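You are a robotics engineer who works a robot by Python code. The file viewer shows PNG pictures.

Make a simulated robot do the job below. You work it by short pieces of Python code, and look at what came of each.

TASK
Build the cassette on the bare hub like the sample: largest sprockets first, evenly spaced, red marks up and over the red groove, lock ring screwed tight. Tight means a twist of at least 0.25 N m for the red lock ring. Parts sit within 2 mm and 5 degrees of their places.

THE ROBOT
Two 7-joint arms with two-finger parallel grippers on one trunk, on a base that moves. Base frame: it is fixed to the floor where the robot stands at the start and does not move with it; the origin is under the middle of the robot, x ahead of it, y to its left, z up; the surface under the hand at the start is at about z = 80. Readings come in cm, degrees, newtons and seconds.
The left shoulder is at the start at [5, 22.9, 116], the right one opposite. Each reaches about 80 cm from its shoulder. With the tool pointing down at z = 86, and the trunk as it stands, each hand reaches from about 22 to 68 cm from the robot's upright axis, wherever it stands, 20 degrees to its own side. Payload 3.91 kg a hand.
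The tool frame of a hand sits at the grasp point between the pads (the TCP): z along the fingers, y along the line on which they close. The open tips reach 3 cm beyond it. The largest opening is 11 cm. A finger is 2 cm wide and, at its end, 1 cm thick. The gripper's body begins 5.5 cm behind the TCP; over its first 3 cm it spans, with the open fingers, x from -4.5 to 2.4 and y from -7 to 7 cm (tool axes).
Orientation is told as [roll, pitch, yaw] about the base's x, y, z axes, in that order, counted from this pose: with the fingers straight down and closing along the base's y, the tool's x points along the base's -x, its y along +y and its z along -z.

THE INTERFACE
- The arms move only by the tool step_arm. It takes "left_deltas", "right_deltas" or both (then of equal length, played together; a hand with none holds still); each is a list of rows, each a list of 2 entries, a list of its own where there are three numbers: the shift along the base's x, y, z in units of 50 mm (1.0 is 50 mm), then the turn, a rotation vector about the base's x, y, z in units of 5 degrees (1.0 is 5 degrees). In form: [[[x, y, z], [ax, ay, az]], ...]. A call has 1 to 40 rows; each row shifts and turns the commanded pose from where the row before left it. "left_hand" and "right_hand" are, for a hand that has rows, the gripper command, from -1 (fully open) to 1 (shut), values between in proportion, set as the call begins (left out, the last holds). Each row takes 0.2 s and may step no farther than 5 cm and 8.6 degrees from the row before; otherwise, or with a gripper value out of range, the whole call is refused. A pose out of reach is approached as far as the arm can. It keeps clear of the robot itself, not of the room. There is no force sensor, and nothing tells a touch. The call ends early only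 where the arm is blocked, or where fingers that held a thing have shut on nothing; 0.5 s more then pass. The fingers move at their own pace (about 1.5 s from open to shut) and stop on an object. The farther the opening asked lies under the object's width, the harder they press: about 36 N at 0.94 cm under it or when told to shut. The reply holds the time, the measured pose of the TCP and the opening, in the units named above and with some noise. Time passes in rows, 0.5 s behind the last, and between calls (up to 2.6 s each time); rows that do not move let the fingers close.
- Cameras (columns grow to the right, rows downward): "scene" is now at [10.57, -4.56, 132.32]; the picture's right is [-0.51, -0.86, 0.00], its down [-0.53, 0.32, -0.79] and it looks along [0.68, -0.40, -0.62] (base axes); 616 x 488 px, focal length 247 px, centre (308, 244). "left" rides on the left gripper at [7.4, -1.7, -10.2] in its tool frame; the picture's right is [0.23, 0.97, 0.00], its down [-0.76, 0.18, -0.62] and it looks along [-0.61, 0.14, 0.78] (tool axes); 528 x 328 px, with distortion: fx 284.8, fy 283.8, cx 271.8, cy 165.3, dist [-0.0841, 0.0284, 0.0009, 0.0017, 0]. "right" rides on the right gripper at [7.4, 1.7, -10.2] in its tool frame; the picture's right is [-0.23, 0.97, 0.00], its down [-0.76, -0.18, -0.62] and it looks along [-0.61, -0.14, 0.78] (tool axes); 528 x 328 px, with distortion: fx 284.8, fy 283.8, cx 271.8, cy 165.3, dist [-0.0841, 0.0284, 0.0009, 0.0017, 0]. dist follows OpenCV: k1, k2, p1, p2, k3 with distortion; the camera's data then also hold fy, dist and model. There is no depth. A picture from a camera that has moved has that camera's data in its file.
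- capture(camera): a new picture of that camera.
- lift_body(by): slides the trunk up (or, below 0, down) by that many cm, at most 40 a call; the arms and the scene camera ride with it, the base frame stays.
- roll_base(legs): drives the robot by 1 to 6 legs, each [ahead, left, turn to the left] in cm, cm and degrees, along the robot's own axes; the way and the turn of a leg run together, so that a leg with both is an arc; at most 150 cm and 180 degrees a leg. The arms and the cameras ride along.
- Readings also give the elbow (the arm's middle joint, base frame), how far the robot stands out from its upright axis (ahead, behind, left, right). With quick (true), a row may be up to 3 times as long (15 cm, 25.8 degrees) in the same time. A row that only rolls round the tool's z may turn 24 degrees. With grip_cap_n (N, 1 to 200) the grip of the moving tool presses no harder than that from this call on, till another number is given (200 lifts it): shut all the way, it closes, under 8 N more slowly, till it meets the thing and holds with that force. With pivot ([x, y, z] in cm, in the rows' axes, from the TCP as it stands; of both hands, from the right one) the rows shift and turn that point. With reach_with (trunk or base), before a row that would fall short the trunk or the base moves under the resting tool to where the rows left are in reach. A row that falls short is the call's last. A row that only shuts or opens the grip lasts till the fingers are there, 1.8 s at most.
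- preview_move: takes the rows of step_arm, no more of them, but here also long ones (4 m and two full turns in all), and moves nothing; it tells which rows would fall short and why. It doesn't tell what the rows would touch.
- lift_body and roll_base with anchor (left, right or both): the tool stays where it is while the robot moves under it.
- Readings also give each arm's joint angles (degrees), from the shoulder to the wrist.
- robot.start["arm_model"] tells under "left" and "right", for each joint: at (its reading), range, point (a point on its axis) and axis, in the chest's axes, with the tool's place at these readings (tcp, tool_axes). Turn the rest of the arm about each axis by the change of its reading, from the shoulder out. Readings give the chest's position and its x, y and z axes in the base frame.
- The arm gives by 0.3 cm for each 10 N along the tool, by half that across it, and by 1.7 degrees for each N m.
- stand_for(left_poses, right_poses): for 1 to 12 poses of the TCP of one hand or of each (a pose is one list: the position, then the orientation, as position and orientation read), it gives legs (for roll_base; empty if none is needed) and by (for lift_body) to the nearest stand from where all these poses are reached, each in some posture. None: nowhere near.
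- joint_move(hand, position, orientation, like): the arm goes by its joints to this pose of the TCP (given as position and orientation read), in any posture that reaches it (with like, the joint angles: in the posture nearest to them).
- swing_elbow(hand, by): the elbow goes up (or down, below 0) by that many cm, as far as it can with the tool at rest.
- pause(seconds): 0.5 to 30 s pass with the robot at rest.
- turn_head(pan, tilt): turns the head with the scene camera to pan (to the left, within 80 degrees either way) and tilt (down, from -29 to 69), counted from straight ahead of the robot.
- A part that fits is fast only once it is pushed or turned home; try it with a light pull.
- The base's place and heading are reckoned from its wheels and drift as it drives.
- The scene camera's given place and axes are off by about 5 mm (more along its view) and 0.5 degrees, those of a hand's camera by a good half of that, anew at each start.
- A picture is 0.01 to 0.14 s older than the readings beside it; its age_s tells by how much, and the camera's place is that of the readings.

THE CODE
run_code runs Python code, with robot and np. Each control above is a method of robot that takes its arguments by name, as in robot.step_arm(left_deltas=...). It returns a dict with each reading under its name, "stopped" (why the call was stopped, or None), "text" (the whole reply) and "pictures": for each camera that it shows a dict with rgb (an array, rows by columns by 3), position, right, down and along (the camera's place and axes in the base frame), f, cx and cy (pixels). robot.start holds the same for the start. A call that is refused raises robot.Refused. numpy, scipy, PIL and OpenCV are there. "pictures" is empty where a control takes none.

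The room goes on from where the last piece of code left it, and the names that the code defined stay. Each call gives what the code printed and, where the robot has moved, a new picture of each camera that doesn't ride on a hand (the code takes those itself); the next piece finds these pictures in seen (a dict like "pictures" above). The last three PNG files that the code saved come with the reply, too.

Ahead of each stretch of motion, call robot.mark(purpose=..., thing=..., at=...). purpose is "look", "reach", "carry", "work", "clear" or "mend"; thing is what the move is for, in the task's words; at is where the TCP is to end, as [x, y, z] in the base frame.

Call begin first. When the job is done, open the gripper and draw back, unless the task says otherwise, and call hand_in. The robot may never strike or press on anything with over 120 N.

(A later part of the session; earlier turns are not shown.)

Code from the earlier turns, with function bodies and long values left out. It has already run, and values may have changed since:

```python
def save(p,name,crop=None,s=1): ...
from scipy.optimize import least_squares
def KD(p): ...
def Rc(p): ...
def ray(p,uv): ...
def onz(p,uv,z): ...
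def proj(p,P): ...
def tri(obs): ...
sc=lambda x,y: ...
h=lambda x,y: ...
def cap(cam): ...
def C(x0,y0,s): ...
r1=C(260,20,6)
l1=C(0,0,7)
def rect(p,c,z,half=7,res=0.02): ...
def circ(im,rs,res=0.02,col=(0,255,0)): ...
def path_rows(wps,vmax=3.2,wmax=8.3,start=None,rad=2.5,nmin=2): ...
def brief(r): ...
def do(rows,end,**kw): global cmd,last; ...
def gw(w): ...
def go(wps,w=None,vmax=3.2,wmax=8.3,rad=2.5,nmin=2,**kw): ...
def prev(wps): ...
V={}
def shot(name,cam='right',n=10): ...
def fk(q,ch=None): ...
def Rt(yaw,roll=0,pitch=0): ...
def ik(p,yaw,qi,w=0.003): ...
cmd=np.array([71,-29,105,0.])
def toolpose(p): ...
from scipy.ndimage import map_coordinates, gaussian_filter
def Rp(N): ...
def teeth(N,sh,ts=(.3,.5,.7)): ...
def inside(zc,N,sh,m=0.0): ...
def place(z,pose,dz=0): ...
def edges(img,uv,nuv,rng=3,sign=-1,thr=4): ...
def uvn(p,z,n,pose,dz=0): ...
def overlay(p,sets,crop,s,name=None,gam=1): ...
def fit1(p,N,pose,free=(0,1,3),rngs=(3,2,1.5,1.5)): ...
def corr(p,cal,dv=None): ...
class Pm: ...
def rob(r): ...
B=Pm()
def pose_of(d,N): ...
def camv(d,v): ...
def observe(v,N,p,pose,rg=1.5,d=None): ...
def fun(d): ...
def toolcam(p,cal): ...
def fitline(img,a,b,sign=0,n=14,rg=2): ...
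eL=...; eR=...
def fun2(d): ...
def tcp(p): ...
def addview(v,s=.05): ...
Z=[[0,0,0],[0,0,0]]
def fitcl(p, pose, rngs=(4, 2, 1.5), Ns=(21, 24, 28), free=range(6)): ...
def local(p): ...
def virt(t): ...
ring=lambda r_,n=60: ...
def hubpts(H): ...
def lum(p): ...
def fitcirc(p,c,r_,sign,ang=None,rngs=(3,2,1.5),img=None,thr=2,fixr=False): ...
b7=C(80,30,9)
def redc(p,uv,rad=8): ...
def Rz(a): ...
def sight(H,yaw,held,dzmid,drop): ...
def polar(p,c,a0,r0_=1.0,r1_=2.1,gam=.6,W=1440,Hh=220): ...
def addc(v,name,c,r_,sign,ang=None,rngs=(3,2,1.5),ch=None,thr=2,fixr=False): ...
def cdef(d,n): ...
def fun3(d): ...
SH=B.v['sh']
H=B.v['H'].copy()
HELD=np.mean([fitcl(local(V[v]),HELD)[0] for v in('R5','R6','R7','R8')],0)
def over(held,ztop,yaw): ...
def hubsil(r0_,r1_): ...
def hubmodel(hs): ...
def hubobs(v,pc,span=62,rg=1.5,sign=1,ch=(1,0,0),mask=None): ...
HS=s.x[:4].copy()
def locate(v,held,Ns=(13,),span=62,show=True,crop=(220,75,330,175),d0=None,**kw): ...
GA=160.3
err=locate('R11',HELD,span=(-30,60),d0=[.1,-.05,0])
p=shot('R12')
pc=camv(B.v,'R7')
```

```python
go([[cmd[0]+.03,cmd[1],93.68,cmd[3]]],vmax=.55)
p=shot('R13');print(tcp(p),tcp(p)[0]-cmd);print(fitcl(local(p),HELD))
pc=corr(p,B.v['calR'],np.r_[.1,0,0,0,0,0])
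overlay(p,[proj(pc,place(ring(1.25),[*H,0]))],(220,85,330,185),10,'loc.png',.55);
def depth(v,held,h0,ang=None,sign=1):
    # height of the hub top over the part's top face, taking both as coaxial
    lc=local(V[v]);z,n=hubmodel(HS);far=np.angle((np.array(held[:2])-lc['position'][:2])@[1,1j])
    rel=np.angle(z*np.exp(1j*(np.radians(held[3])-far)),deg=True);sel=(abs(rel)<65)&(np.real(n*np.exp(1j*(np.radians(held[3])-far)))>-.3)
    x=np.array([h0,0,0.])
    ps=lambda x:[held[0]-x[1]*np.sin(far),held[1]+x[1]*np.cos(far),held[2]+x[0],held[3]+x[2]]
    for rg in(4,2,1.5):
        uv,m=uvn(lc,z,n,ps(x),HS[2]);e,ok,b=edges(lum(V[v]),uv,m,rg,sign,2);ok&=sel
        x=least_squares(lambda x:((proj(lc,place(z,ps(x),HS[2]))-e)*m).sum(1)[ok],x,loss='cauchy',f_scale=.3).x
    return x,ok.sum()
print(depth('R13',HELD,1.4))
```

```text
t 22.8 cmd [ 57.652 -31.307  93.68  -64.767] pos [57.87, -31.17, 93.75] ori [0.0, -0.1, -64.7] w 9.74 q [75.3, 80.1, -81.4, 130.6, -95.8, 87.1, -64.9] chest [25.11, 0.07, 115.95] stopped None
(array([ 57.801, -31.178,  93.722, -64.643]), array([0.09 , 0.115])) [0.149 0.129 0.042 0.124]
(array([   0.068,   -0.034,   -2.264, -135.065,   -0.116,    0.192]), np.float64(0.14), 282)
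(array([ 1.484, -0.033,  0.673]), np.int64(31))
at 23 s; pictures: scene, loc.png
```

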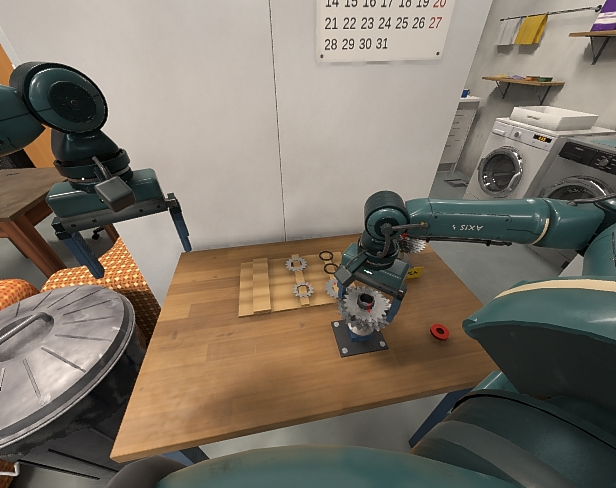

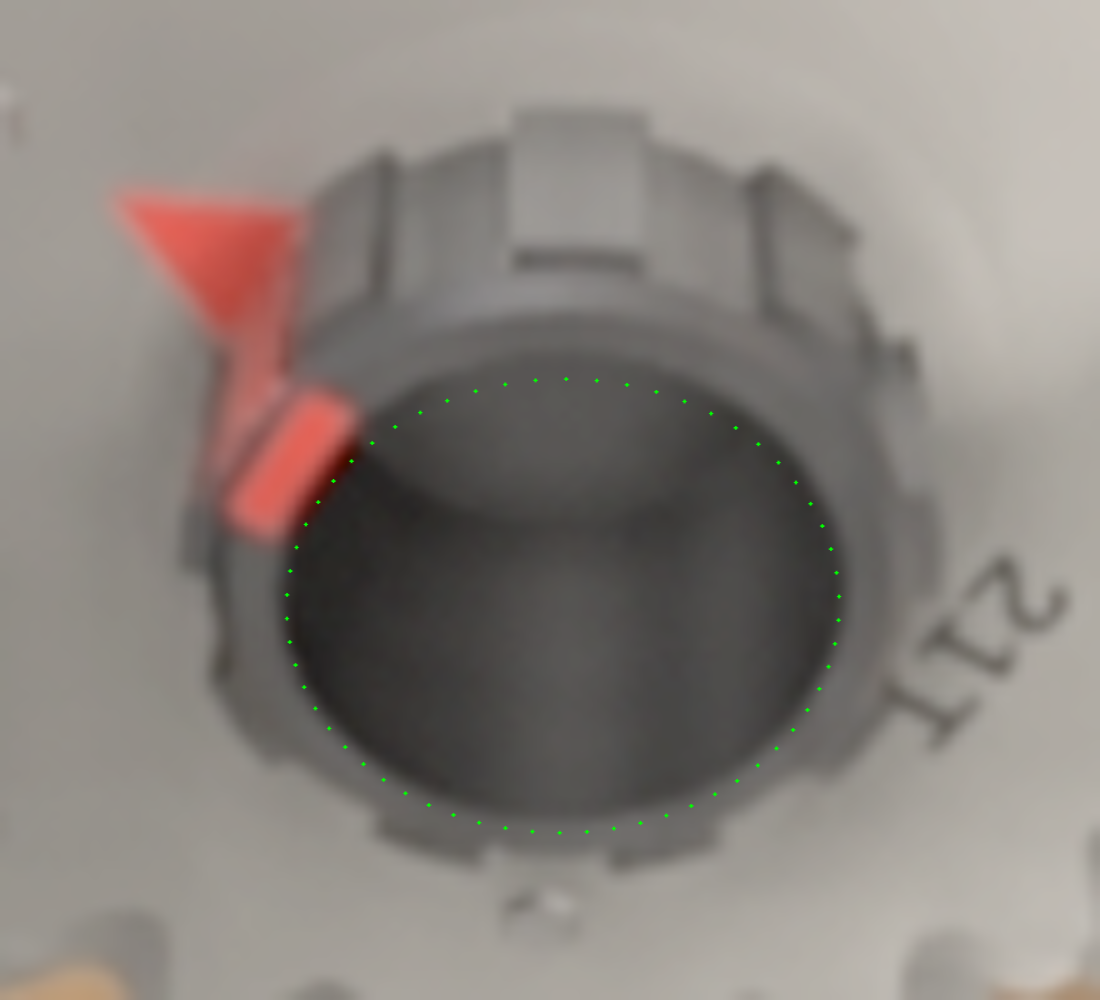

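```python
robot.mark(purpose="work",thing="largest sprockets, pressed home on the hub",at=[57.8,-31.2,93.7])
go([cmd+[0,0,-.22,0]],nmin=1)
p=shot('R14');print(tcp(p),tcp(p)[0]-cmd);print(fitcl(local(p),HELD));print(depth('R14',HELD,1.5))
for v in('R1','R2'):
    pc=camv(B.v,v)
    for c in([78.3,-37.5,81.85],[84.0,-39.4,81.85]):
        print(v,fitcirc(pc,c,2.1,1,rngs=(3,2,1.5))[:3],fitcirc(pc,c,1.7,-1,rngs=(3,2,1.5))[:3])
pc=camv(B.v,'R2');save(rect(pc,[78,-33],81.55,13,.025),'a.png')
```

```text
t 23.1 cmd [ 57.652 -31.307  93.46  -64.767] pos [57.85, -31.16, 93.75] ori [0.1, -0.2, -64.6] w 9.74 q [75.2, 80.2, -81.4, 130.7, -96.0, 87.1, -64.8] chest [25.11, 0.08, 115.96] stopped None
(array([ 57.81 , -31.224,  93.835, -64.602]), array([ 0.172, -0.154])) [0.158 0.083 0.375 0.164]
(array([   0.065,   -0.033,   -2.263, -135.077,   -0.13 ,    0.195]), np.float64(0.16), 276)
(array([ 1.495, -0.025,  0.349]), np.int64(31))
R1 (array([ 78.239, -37.49 ,  81.85 ]), np.float64(2.2661571901352615), np.float64(0.1)) (array([ 78.248, -37.454,  81.85 ]), np.float64(1.7092374787628382), np.float64(0.13))
R1 (array([ 83.921, -39.378,  81.85 ]), np.float64(2.249970813024493), np.float64(0.09)) (array([ 83.924, -39.393,  81.85 ]), np.float64(1.7283986289944373), np.float64(0.12))
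R2 (array([ 78.26 , -37.443,  81.85 ]), np.float64(2.2810388424672405), np.float64(0.12)) (array([ 78.241, -37.435,  81.85 ]), np.float64(1.7041687606301559), np.float64(0.14))
R2 (array([ 83.931, -39.363,  81.85 ]), np.float64(2.289817144786414), np.float64(0.17)) (array([ 83.945, -39.329,  81.85 ]), np.float64(1.6623611422375082), np.float64(0.06))
at 23 s; pictures: scene, a.png
```

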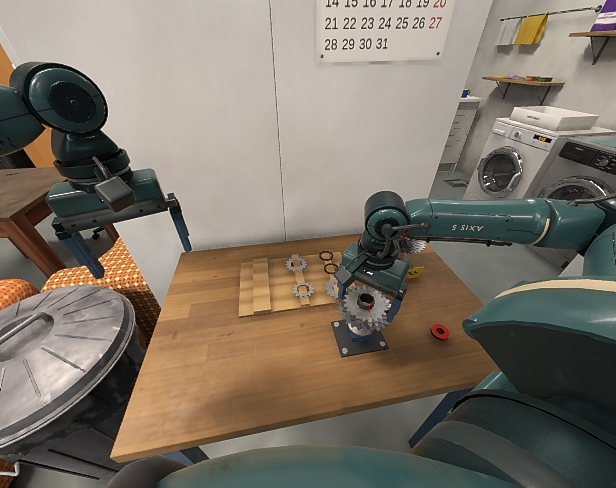

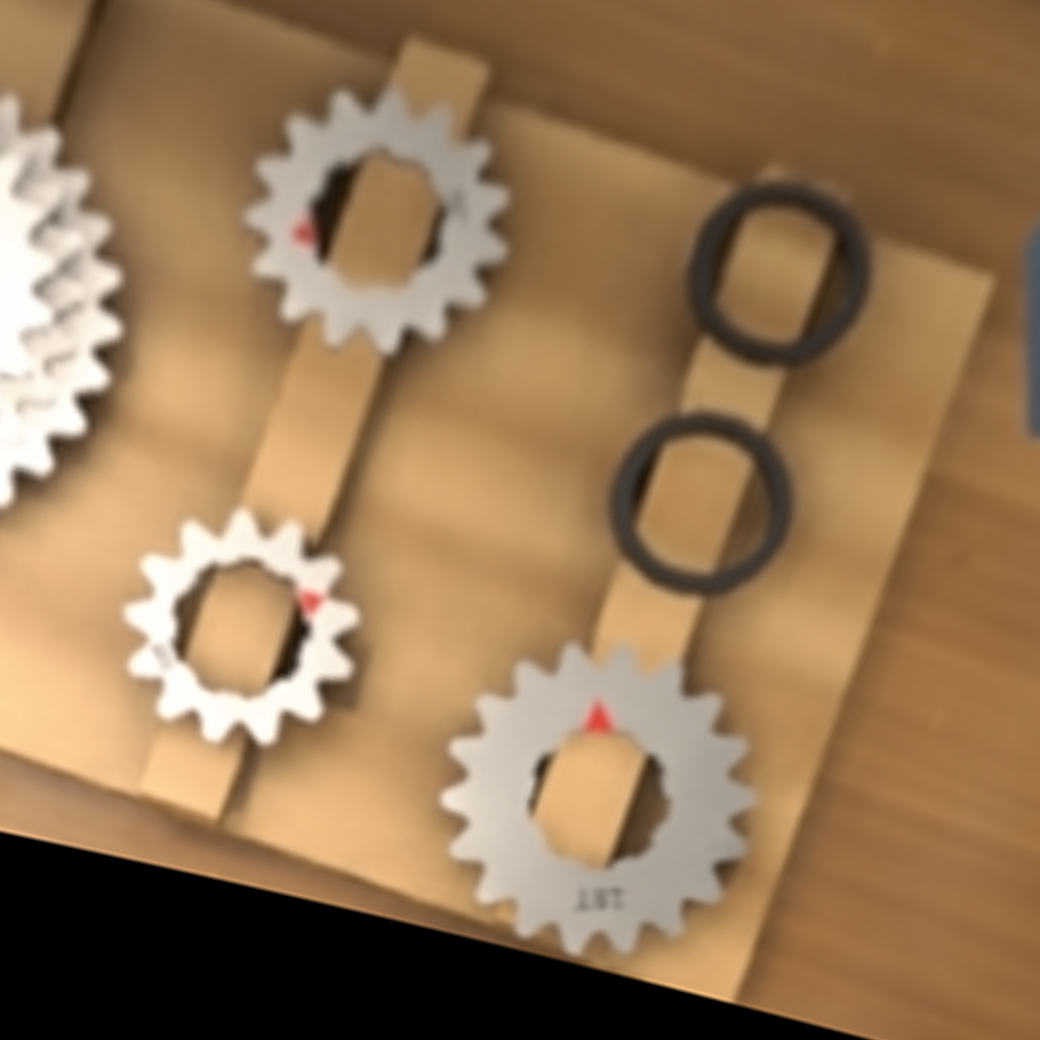

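```python
robot.mark(purpose="clear",thing="largest sprockets",at=[58.2,-31.4,98.5])
rows,end=path_rows([cmd+[0.3,-.1,5.0,0]],vmax=2.2,start=cmd+[0,0,.3,0])
do([[[0,0,.06],[0,0,0]],Z]+rows,end,right_hand=-1)
p=shot('R15');save(p,'a.png',s=2)
SP1=np.array([78.27,-37.45,81.87]);SP2=np.array([83.95,-39.37,81.87])
robot.mark(purpose="reach",thing="first spacer",at=[78.3,-37.5,84.5])
go([[72,-35.6,97,-30],[78.0,-37.4,87.5,-20]],w=6.2,rad=5)
p=shot('R16');save(p,'b.png',s=2.5);print(tcp(p),tcp(p)[0]-cmd)
```

```text
t 25.0 cmd [ 57.952 -31.407  98.46  -64.767] pos [58.05, -31.49, 98.35] ori [0.0, -0.2, -64.6] w 11.01 q [83.5, 80.2, -80.0, 130.3, -88.6, 93.5, -65.3] chest [25.22, 0.19, 116.09] stopped None
t 27.4 cmd [ 78.  -37.4  87.5 -20. ] pos [78.01, -37.29, 87.55] ori [0.0, 0.2, -20.1] w 6.18 q [76.2, 53.0, -85.4, 74.7, -96.2, 81.8, -138.2] chest [25.08, 0.06, 115.85] stopped None
(array([ 77.951, -37.256,  87.704, -20.018]), array([0.042, 0.273])) [-0.049  0.144  0.204 -0.018]
at 27 s; pictures: scene, a.png, b.png
```

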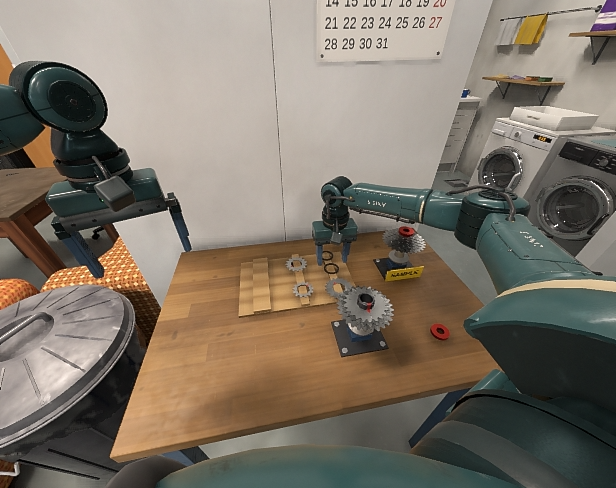

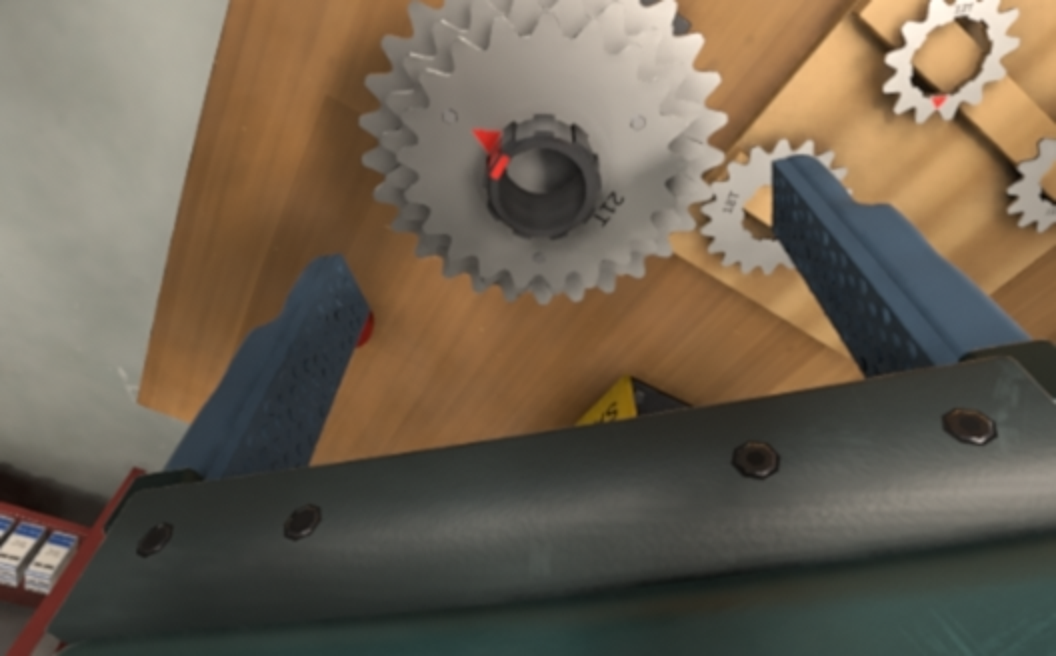

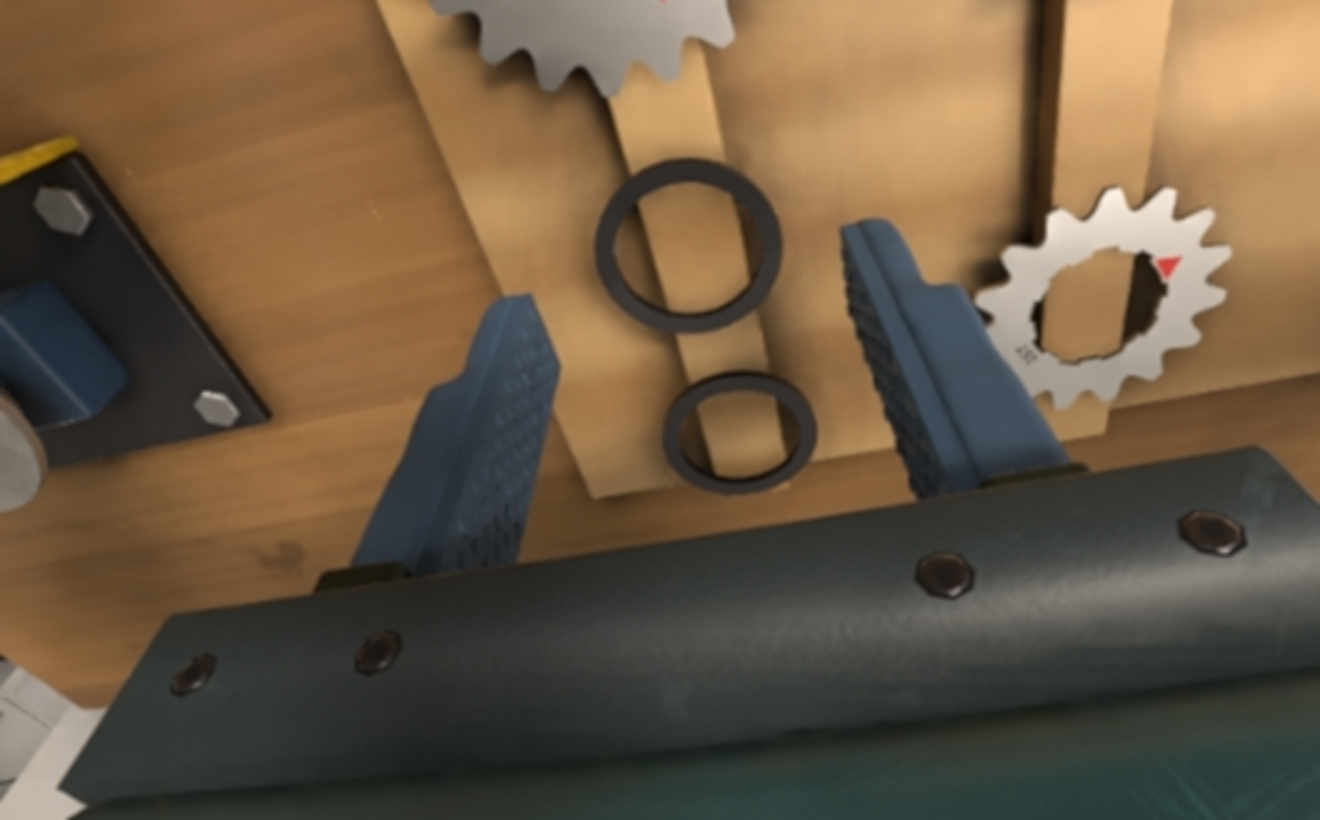

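```python
def viewfit(v,Ns,d0=None,extra=()):
    dv=np.zeros(6) if d0 is None else np.r_[d0,0,0,0];cal=B.v['calR'];P=V[v]
    rd=(np.array(P['read']['right_position'])-tcp(P)[0][:3])*.4
    for rg in(3,2,1.5,1.25):
        pc=corr(P,cal,dv);ob=[]
        for N,ps in [(N,B.v['p%d'%N]) for N in Ns]+list(extra):
            z,n=teeth(N,SH);uv,mm=uvn(pc,z,n,ps);ee,o,b=edges(P['f32'][...,2],uv,mm,rg);ob.append((place(z,ps)[o],ee[o],mm[o]))
        f=lambda x:np.concatenate([rob((((proj(corr(P,cal,x[:6]),Y)-ee)*mm).sum(1)+x[6])/.5) for Y,ee,mm in ob]+[(x[:3]-rd)/.07,x[3:6]/.07,x[6:]/.15])
        dv=least_squares(f,np.r_[dv,0]).x[:6]
    return dv
dv=viewfit('R16',(18,15));print(dv);pc=corr(V['R16'],B.v['calR'],dv)
def fitsp(p,c,ro=2.2,ri=1.78,th=.3,free=(0,1,3,4),img=None,skip=None,rngs=(4,2,1.5)):
    x=np.array([*c,ro,ri,th,0,0]);free=list(free);img=p['f32'][...,0] if img is None else img
    n=ring(1,72)
    if skip is not None: n=n[abs(n.real)>skip]
    far=np.real(n*np.conj((np.array(c[:2])-p['position'][:2])@[1,1j]))>0
    ps=lambda x:[*x[:3],0,x[6],x[7]]
    for rg in rngs:
        uv,m=uvn(p,x[3]*n,n,ps(x),-x[5]*~far);e,ok,_=edges(img,uv,m,rg,1,3)
        uv2,m2=uvn(p,x[4]*n,n,ps(x),-x[5]*far);e2,ok2,_=edges(img,uv2,m2,rg,-1,3)
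        def f(y):
            q=x.copy();q[free]=y
            return np.r_[((proj(p,place(q[3]*n,ps(q),-q[5]*~far))-e)*m).sum(1)[ok],((proj(p,place(q[4]*n,ps(q),-q[5]*far))-e2)*m2).sum(1)[ok2]]
        s=least_squares(f,x[free],loss='cauchy',f_scale=.3);x[free]=s.x
    return x,np.median(abs(s.fun)).round(2),len(s.fun)
f1=fitsp(pc,SP1,free=(0,1,3,4,5));f2=fitsp(pc,SP2,free=(0,1,3,4,5));print(f1,f2)
k=C(0,0,2.5)
print('board corner',tri([(pc,k(595,499)),(camv(B.v,'R2'),k(469,372)),(camv(B.v,'R1'),r1(58,697)),(camv(B.v,'R7'),k(864,505))]))
print('board corner FL',tri([(camv(B.v,'R2'),k(1141,91)),(camv(B.v,'L1'),l1(1253,200))]))
tc=toolcam(V['R16'],B.v['calR']);img=V['R16']['f32'][...,0]
eL2=fitline(img,k(533,294),k(562,365));eR2=fitline(img,k(840,227),k(850,312))
for z in(2.6,2.93,3.27):
    print(z,[np.median(onz(tc,e_,z)[:,1]).round(3) for e_ in(eL,eR,eL2,eR2)])
print(tcp(V['R16'])[0][:3]+dv[:3]-cmd[:3])
```

```text
[ 0.127 -0.    -0.054 -0.007 -0.012 -0.003]
(array([ 78.321, -37.473,  81.87 ,   2.246,   1.783,   0.305,   0.   ,   0.   ]), np.float64(0.11), 134) (array([ 84.04 , -39.397,  81.87 ,   2.247,   1.783,   0.296,   0.   ,   0.   ]), np.float64(0.12), 126)
board corner (array([ 84.488, -45.309,  80.661]), [array([-1.4, -0.5]), array([-0. , -0.9]), array([0.1, 0.3]), array([1.1, 0.3])])
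board corner FL (array([76.65 , -8.477, 80.409]), [array([-0. ,  0.1]), array([ 0. , -0.1])])
2.6 [np.float64(-5.314), np.float64(5.395), np.float64(-3.018), np.float64(3.068)]
2.93 [np.float64(-5.493), np.float64(5.499), np.float64(-3.137), np.float64(3.11)]
3.27 [np.float64(-5.678), np.float64(5.606), np.float64(-3.259), np.float64(3.153)]
[0.078 0.144 0.15 ]
at 27 s; pictures: none, as the robot has not moved
```

```python
SP1=f1[0][:3].copy();SP2=f2[0][:3].copy()
off=np.r_[tcp(V['R16'])[0][:3]+dv[:3]-cmd[:3],0]*[1,.6,.8,0]
g=np.r_[SP1+[0,0,2.6],-20]-off
go([g+[0,0,1.3,0],g],vmax=1.1,rad=.6)
p=shot('R17');print(tcp(p),tcp(p)[0]-cmd)
f=fitsp(local(p),[0,0,-2.6],2.246,1.783,free=(0,1,2),skip=.3);print(f)
if np.abs(f[0][:3]-[0,0,-2.6]).max()<.16:
    do([Z],cmd,right_hand=gw(3.5))
    p=shot('R18');print(fitsp(local(p),[0,0,-2.6],2.246,1.783,free=(0,1,2,6,7),skip=.45))
save(p,'a.png',s=2.5)
```

```text
t 28.7 cmd [ 78.243 -37.559  84.35  -20.   ] pos [78.3, -37.35, 84.35] ori [-0.1, -0.1, -20.1] w 6.18 q [73.1, 51.3, -86.0, 71.4, -97.3, 77.8, -139.4] chest [25.08, 0.06, 115.85] stopped None
(array([ 78.386, -37.34 ,  84.435, -20.035]), array([-0.072, -0.103])) [ 0.142  0.22   0.085 -0.035]
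(array([-0.071, -0.032, -2.506,  2.246,  1.783,  0.3  ,  0.   ,  0.   ]), np.float64(0.1), 101)
t 29.5 cmd [ 78.243 -37.559  84.35  -20.   ] pos [78.3, -37.35, 84.34] ori [-0.1, -0.1, -20.1] w 4.39 q [73.1, 51.3, -86.1, 71.4, -97.3, 77.8, -139.4] chest [25.08, 0.06, 115.85] stopped None
(array([-0.09 , -0.032, -2.464,  2.246,  1.783,  0.3  , -0.248,  0.274]), np.float64(0.1), 92)
at 30 s; pictures: scene, a.png
```

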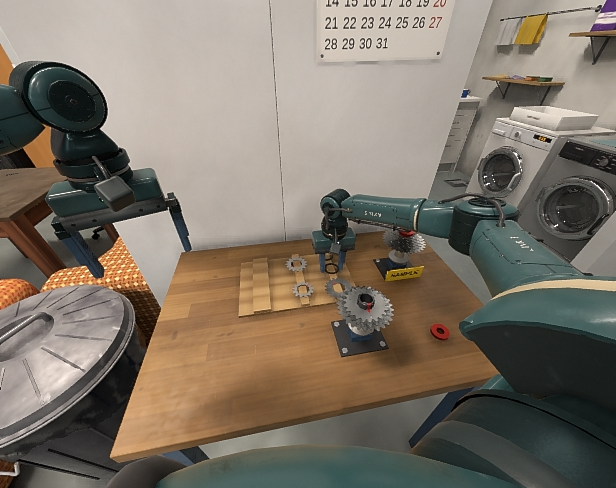

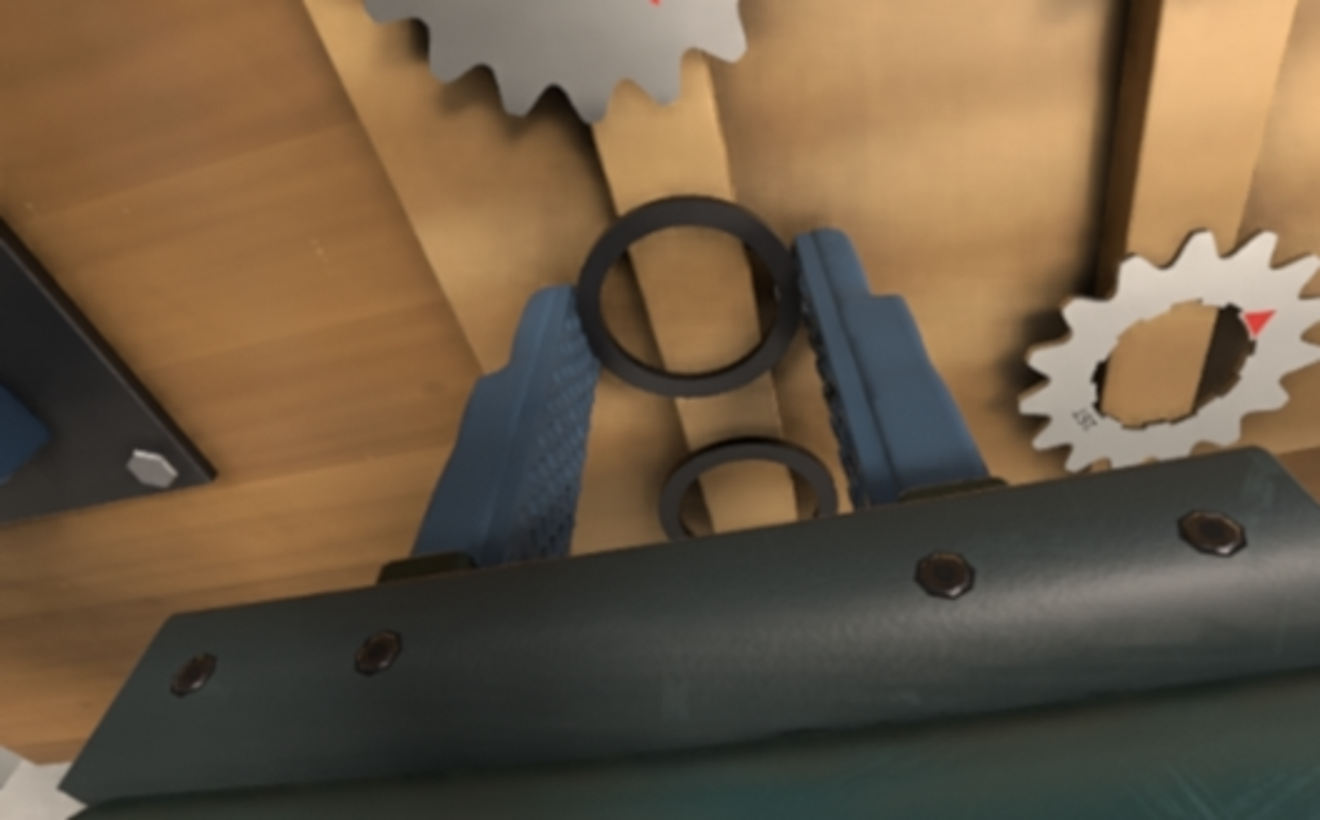

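```python
HSP=np.array([-.08,-.03,-2.49,0])
robot.mark(purpose="carry",thing="first spacer onto the hub",at=[57.9,-31.3,94.7])
t=over(HSP,H[2]+.3+.35,-95)-[.15,0,0,0]
go([cmd+[-.5,0,5,0],[70,-35,98.8,-50],t+[0,0,2.6,0],t],vmax=2.8,rad=3)
p=shot('R19');print(tcp(p),tcp(p)[0]-cmd);save(p,'a.png',s=2.5)
def hublocal(v,ztop=91.51):
    t=tcp(V[v])[0];return np.r_[Rz(-t[3])@(np.r_[H[:2],ztop]-t[:3]-[.08,0,0]),GA-t[3],0,0]
lc=local(p);print(hublocal('R19'));fc=fitcl(lc,hublocal('R19'));print(fc)
fs_=fitsp(lc,HSP[:3],2.246,1.783,free=(0,1,2,6,7),skip=.45,rngs=(2,1.5));print(fs_)
```

```text
t 32.9 cmd [ 57.761 -31.377  96.14  -95.   ] pos [57.77, -31.18, 96.12] ori [0.1, 0.2, -95.0] w 4.35 q [79.5, 80.3, -80.9, 130.9, -92.1, 90.1, -34.7] chest [25.1, 0.04, 116.03] stopped None
(array([ 57.854, -31.263,  96.299, -94.931]), array([0.12 , 0.134])) [0.092 0.114 0.159 0.069]
[  0.036  -0.042  -4.789 255.231   0.      0.   ]
(array([  0.121,  -0.147,  -4.717, 255.531,  -0.26 ,  -0.694]), np.float64(0.27), 265)
(array([-0.084, -0.035, -2.504,  2.246,  1.783,  0.3  , -0.338, -0.442]), np.float64(0.13), 78)
at 33 s; pictures: scene, a.png
```

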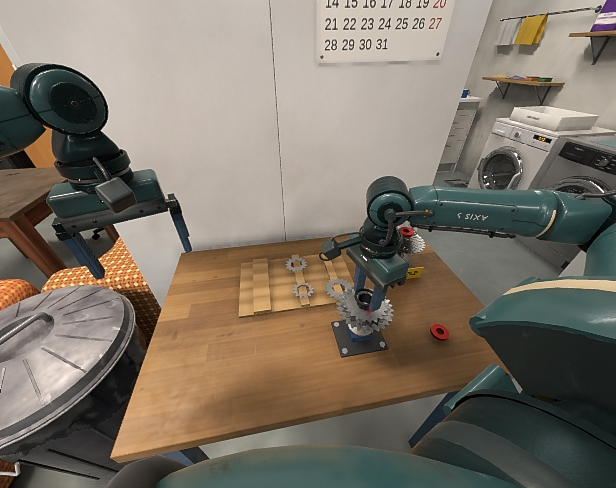

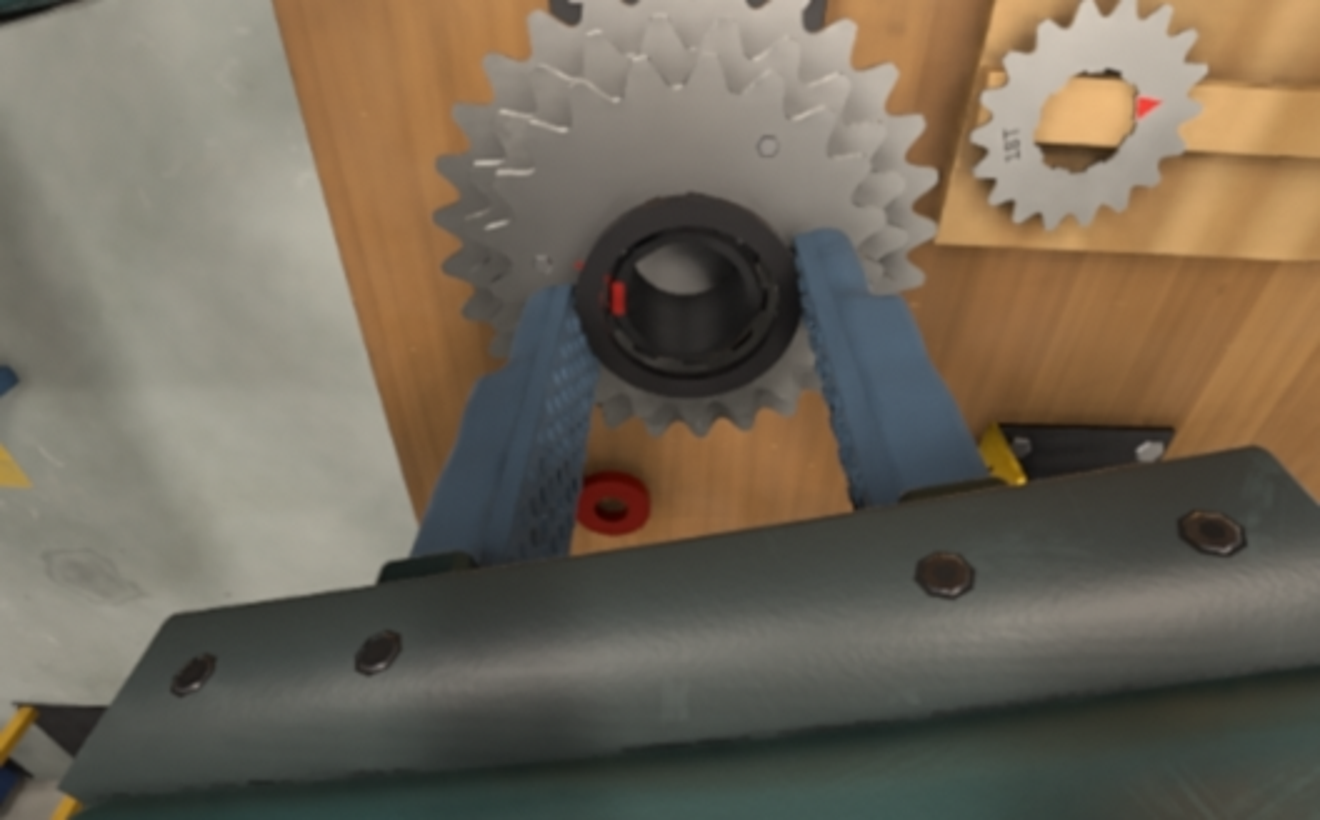

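```python
from scipy.ndimage import binary_dilation
def fmask(p,it=4):
    a=p['f32'];m=(a[...,2]-a[...,0]>.12*a[...,2])&(a[...,2]>20)
    yy,xx=np.mgrid[:a.shape[0],:a.shape[1]];m|=yy>253-.148*xx
    return binary_dilation(m,iterations=it)
def clsil(v,guess=None,show=True,hr=2.4,held=None):
    # seated cluster in the hand's frame, from the 28T outline against wood
    P=V[v];lc=local(P);a=P['f32'];fm=fmask(P);pose=hublocal(v) if guess is None else np.array(guess,float)
    t,e2=tcp(P);tl=-(Rz(-t[3])@np.r_[e2,0])[:2];pose[4:]=tl
    z,n=teeth(28,SH,(.25,.4,.55,.7));e_=np.exp(1j*np.pi/28);z=z*e_;n=n*e_
    ch=a[...,0]-a[...,2];img=a[...,2];S=lambda im,u:map_coordinates(im.astype(float),[u[:,1],u[:,0]],order=1,mode='nearest')
    for rg in(4,2.5,1.5,1.5):
        uv,m=uvn(lc,z,n,pose,-1.0);e,ok,b=edges(img,uv,m,rg,-1,4)
        ok&=(S(fm,uv)<.01)&(S(ch,uv+2.5*m)>25)&(S(ch,uv-2.5*m)<25)
        for j,N in enumerate((21,24)):
            X=onz(lc,uv,pose[2]-j*.5-.1);ok&=~inside(((X[:,:2]-pose[:2])@[1,1j])*np.exp(-1j*(np.radians(pose[3])+np.pi/N)),N,SH,.15)
        if held is not None: ok&=np.linalg.norm(onz(lc,uv,held[2])[:,:2]-held[:2],axis=1)>hr
        s=least_squares(lambda x:np.r_[rob((((proj(lc,place(z,x[:6],-1.0))-e)*m).sum(1)+x[6])[ok]/.3),(x[4:6]-tl)/.12,x[6]/.1],np.r_[pose,0]);pose=s.x[:6]
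    print('cluster',pose,'n',ok.sum(),'sd',np.sqrt(np.diag(np.linalg.inv(s.jac.T@s.jac)))[:3])
    top=place(np.array([0j]),pose,1.49)[0]
    if show: overlay(P,[e[ok],proj(lc,place(ring(1.25),pose,1.49)),proj(lc,place(hubmodel(HS)[0],pose,1.49+HS[2]))],(165,0,385,180),6,'loc.png',.5)
    return top,pose
for v in('R14','R15'): print(clsil(v,show=False)[0],hublocal(v))
top,ps=clsil('R19',held=HSP);print(top,fs_[0][:3]-top)
```

```text
cluster [  0.023  -0.024  -2.215 224.877  -0.248   0.043] n 96 sd [0.016 0.006 0.032]
[ 0.024 -0.017 -0.725] [  0.063  -0.031  -2.325 224.902   0.      0.   ]
cluster [ -0.281  -0.241  -7.008 224.943  -0.154   0.009] n 135 sd [0.017 0.007 0.047]
[-0.281 -0.237 -5.518] [ -0.234  -0.257  -7.004 224.98    0.      0.   ]
cluster [ -0.27    0.037  -4.208 255.946   0.181  -0.115] n 35 sd [0.03  0.015 0.056]
[-0.273  0.032 -2.718] [ 0.189 -0.067  0.214]
at 33 s; pictures: loc.png
```

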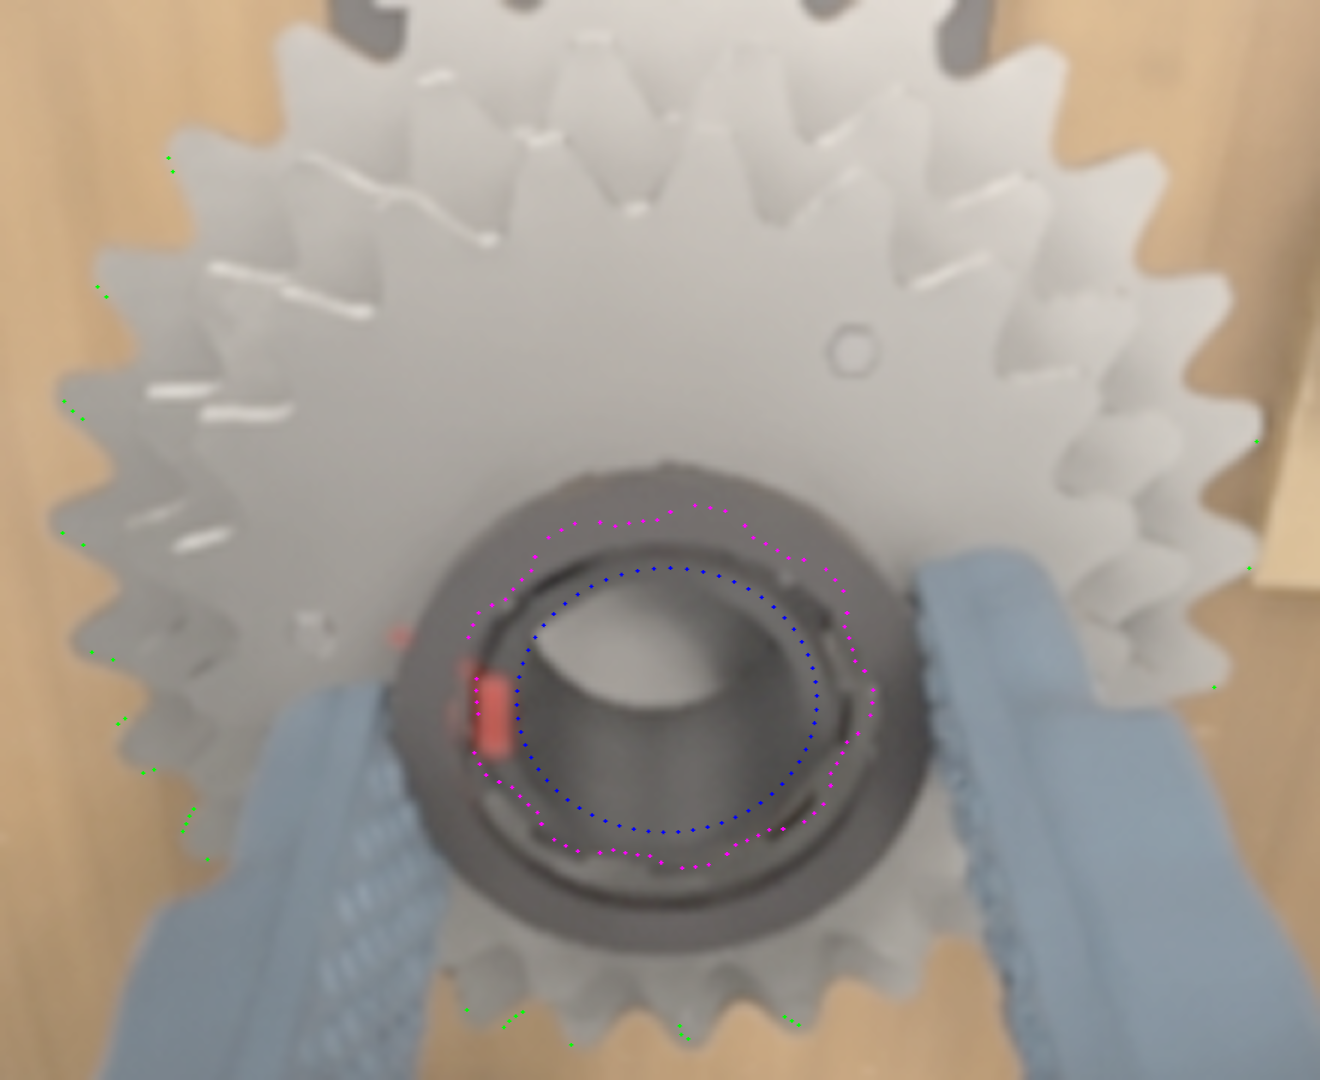

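```python
def clsil(v,guess=None,show=True,hr=2.4,held=None,rngs=(4,2.5,1.5,1.5)):
    P=V[v];lc=local(P);a=P['f32'];fm=fmask(P);pose=hublocal(v) if guess is None else np.array(guess,float);z0=pose[2]
    t,e2=tcp(P);tl=-(Rz(-t[3])@np.r_[e2,0])[:2];pose[4:]=tl
    z,n=teeth(28,SH,(.25,.4,.55,.7));e_=np.exp(1j*np.pi/28);z=z*e_;n=n*e_
    ch=100*(a[...,0]-a[...,2])/(a[...,0]+a[...,2]+5);S=lambda im,u:map_coordinates(im.astype(float),[u[:,1],u[:,0]],order=1,mode='nearest')
    img=a[...,2]-.6*a[...,0]
    for rg in rngs:
        uv,m=uvn(lc,z,n,pose,-1.0);e,ok,b=edges(img,uv,m,rg,-1,3)
        ok&=(S(fm,e)<.01)&(S(ch,e+2*m)>18)&(S(ch,e-2*m)<18)
        for j,N in enumerate((21,24)):
            X=onz(lc,uv,pose[2]-j*.5);ok&=~inside(((X[:,:2]-pose[:2])@[1,1j])*np.exp(-1j*(np.radians(pose[3])+np.pi/N)),N,SH,.1)
        if held is not None: ok&=np.linalg.norm(onz(lc,uv,held[2])[:,:2]-held[:2],axis=1)>hr
        s=least_squares(lambda x:np.r_[rob((((proj(lc,place(z,x[:6],-1.0))-e)*m).sum(1)+x[6])[ok]/(.2*rg)),(x[4:6]-tl)/.15,x[6]/.1,(x[2]-z0)/.1],np.r_[pose,0]);pose=s.x[:6]
    print('cluster',pose,'bias',s.x[6].round(2),'n',ok.sum(),'res',np.median(abs(s.fun)).round(2),'sd',np.sqrt(np.diag(np.linalg.inv(s.jac.T@s.jac)))[:3])
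    top=place(np.array([0j]),pose,1.49)[0]
    if show: overlay(P,[e[ok],proj(lc,place(ring(1.25),pose,1.49)),proj(lc,place(hubmodel(HS)[0],pose,1.49+HS[2])),uv],(165,0,385,180),6,'loc.png',.5)
    return top,pose
for v in('R14','R15'): print(clsil(v,show=False)[0],hublocal(v))
top,ps=clsil('R19',held=HSP);print(top,fs_[0][:3]-top)
```

```text
cluster [  0.061  -0.036  -2.261 224.983   0.003   0.15 ] bias -0.01 n 125 res 0.29 sd [0.013 0.004 0.025]
[ 0.065 -0.036 -0.771] [  0.063  -0.031  -2.325 224.902   0.      0.   ]
cluster [ -0.268  -0.24   -7.016 224.937  -0.073   0.15 ] bias -0.04 n 162 res 0.3 sd [0.015 0.006 0.041]
[-0.264 -0.238 -5.526] [ -0.234  -0.257  -7.004 224.98    0.      0.   ]
cluster [  0.115  -0.163  -4.732 255.356   0.057   0.032] bias 0.02 n 141 res 0.43 sd [0.015 0.005 0.033]
[ 0.115 -0.164 -3.242] [-0.2    0.13   0.739]
at 33 s; pictures: loc.png
```

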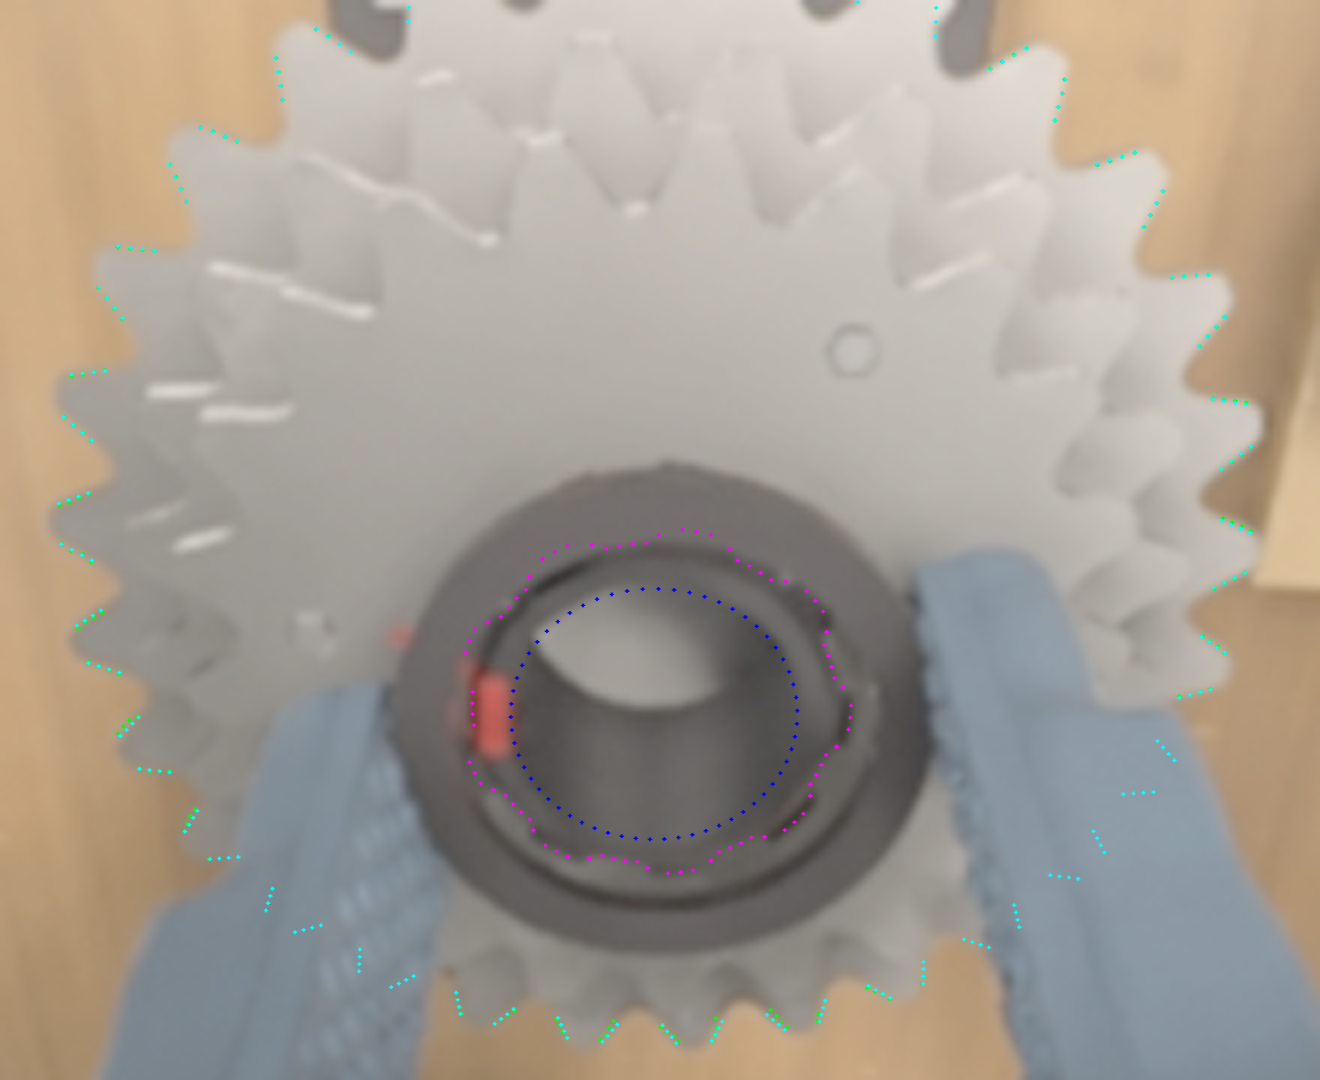

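```python
HSP[:3]=fs_[0][:3]
def herr(v,held,hr=2.4,show=True):
    top,ps=clsil(v,held=held,hr=hr,show=show);t=tcp(V[v])[0];e=Rz(t[3])@(held[:3]-top);a=(held[3]-ps[3]+180)%360-180
    print('part-hub (base axes)',e,'angle',round(a,2));return np.r_[e,a]
e=herr('R19',HSP,show=False)
go([cmd+[-e[0],-e[1],.4-e[2],0]])
p=shot('R20');e=herr('R20',HSP)
```

```text
cluster [  0.115  -0.163  -4.732 255.356   0.057   0.032] bias 0.02 n 141 res 0.43 sd [0.015 0.005 0.033]
part-hub (base axes) [0.146 0.188 0.739] angle 104.64
t 33.6 cmd [ 57.615 -31.565  95.801 -95.   ] pos [57.82, -31.44, 95.93] ori [0.1, 0.2, -95.0] w 4.35 q [79.2, 80.9, -81.1, 130.8, -92.4, 89.6, -35.3] chest [25.1, 0.04, 116.03] stopped None
cluster [ -0.159  -0.118  -4.485 255.313   0.066   0.045] bias 0.02 n 139 res 0.37 sd [0.014 0.005 0.032]
part-hub (base axes) [ 0.078 -0.081  0.491] angle 104.69
at 34 s; pictures: scene, loc.png
```

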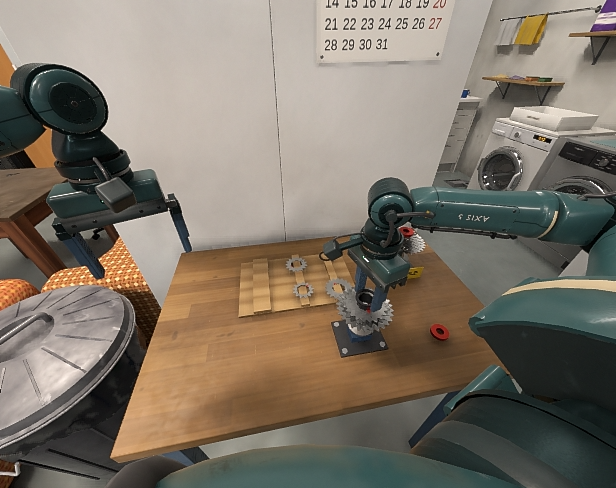

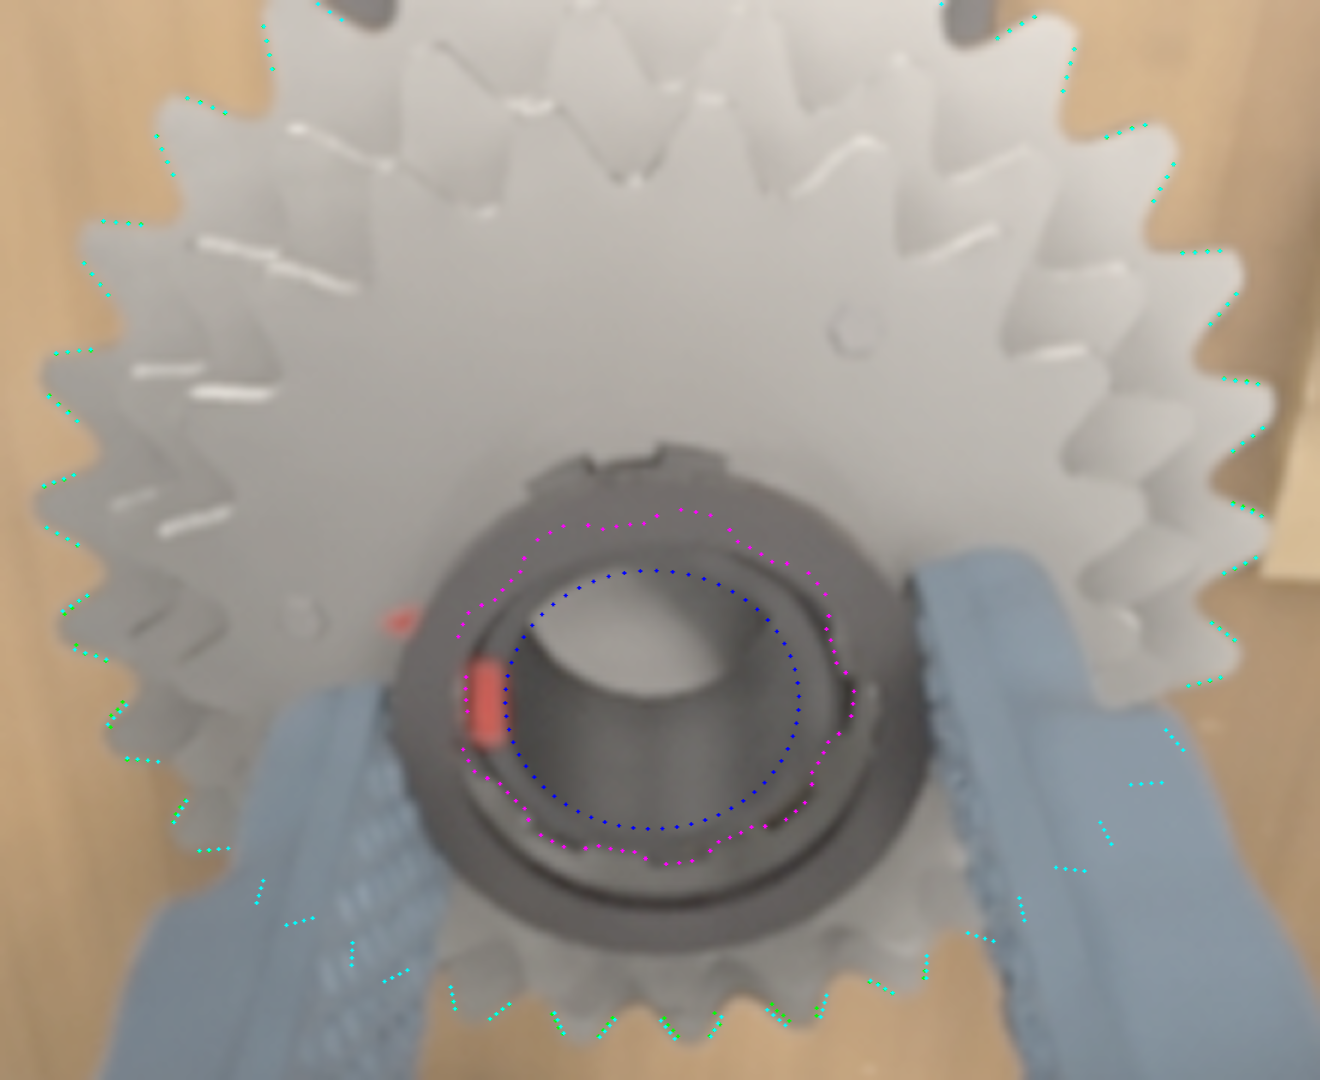

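```python
go([cmd+[-.075,.11,-.25,0]])
p=shot('R21');e=herr('R21',HSP)
print(fitsp(local(p),HSP[:3],2.246,1.783,free=(0,1,2,6,7),skip=.45,rngs=(2,1.5)))
```

```text
t 34.5 cmd [ 57.54  -31.455  95.551 -95.   ] pos [57.88, -31.46, 95.58] ori [0.0, 0.2, -95.0] w 4.35 q [78.8, 80.9, -81.3, 131.0, -92.9, 89.2, -35.2] chest [25.11, 0.04, 116.03] stopped None
cluster [ -0.143  -0.024  -4.191 255.293  -0.051   0.008] bias -0.02 n 135 res 0.4 sd [0.014 0.005 0.031]
part-hub (base axes) [-0.017 -0.057  0.197] angle 104.71
(array([-0.093, -0.042, -2.485,  2.246,  1.783,  0.3  ,  0.115, -0.553]), np.float64(0.1), 74)
at 34 s; pictures: scene, loc.png
```

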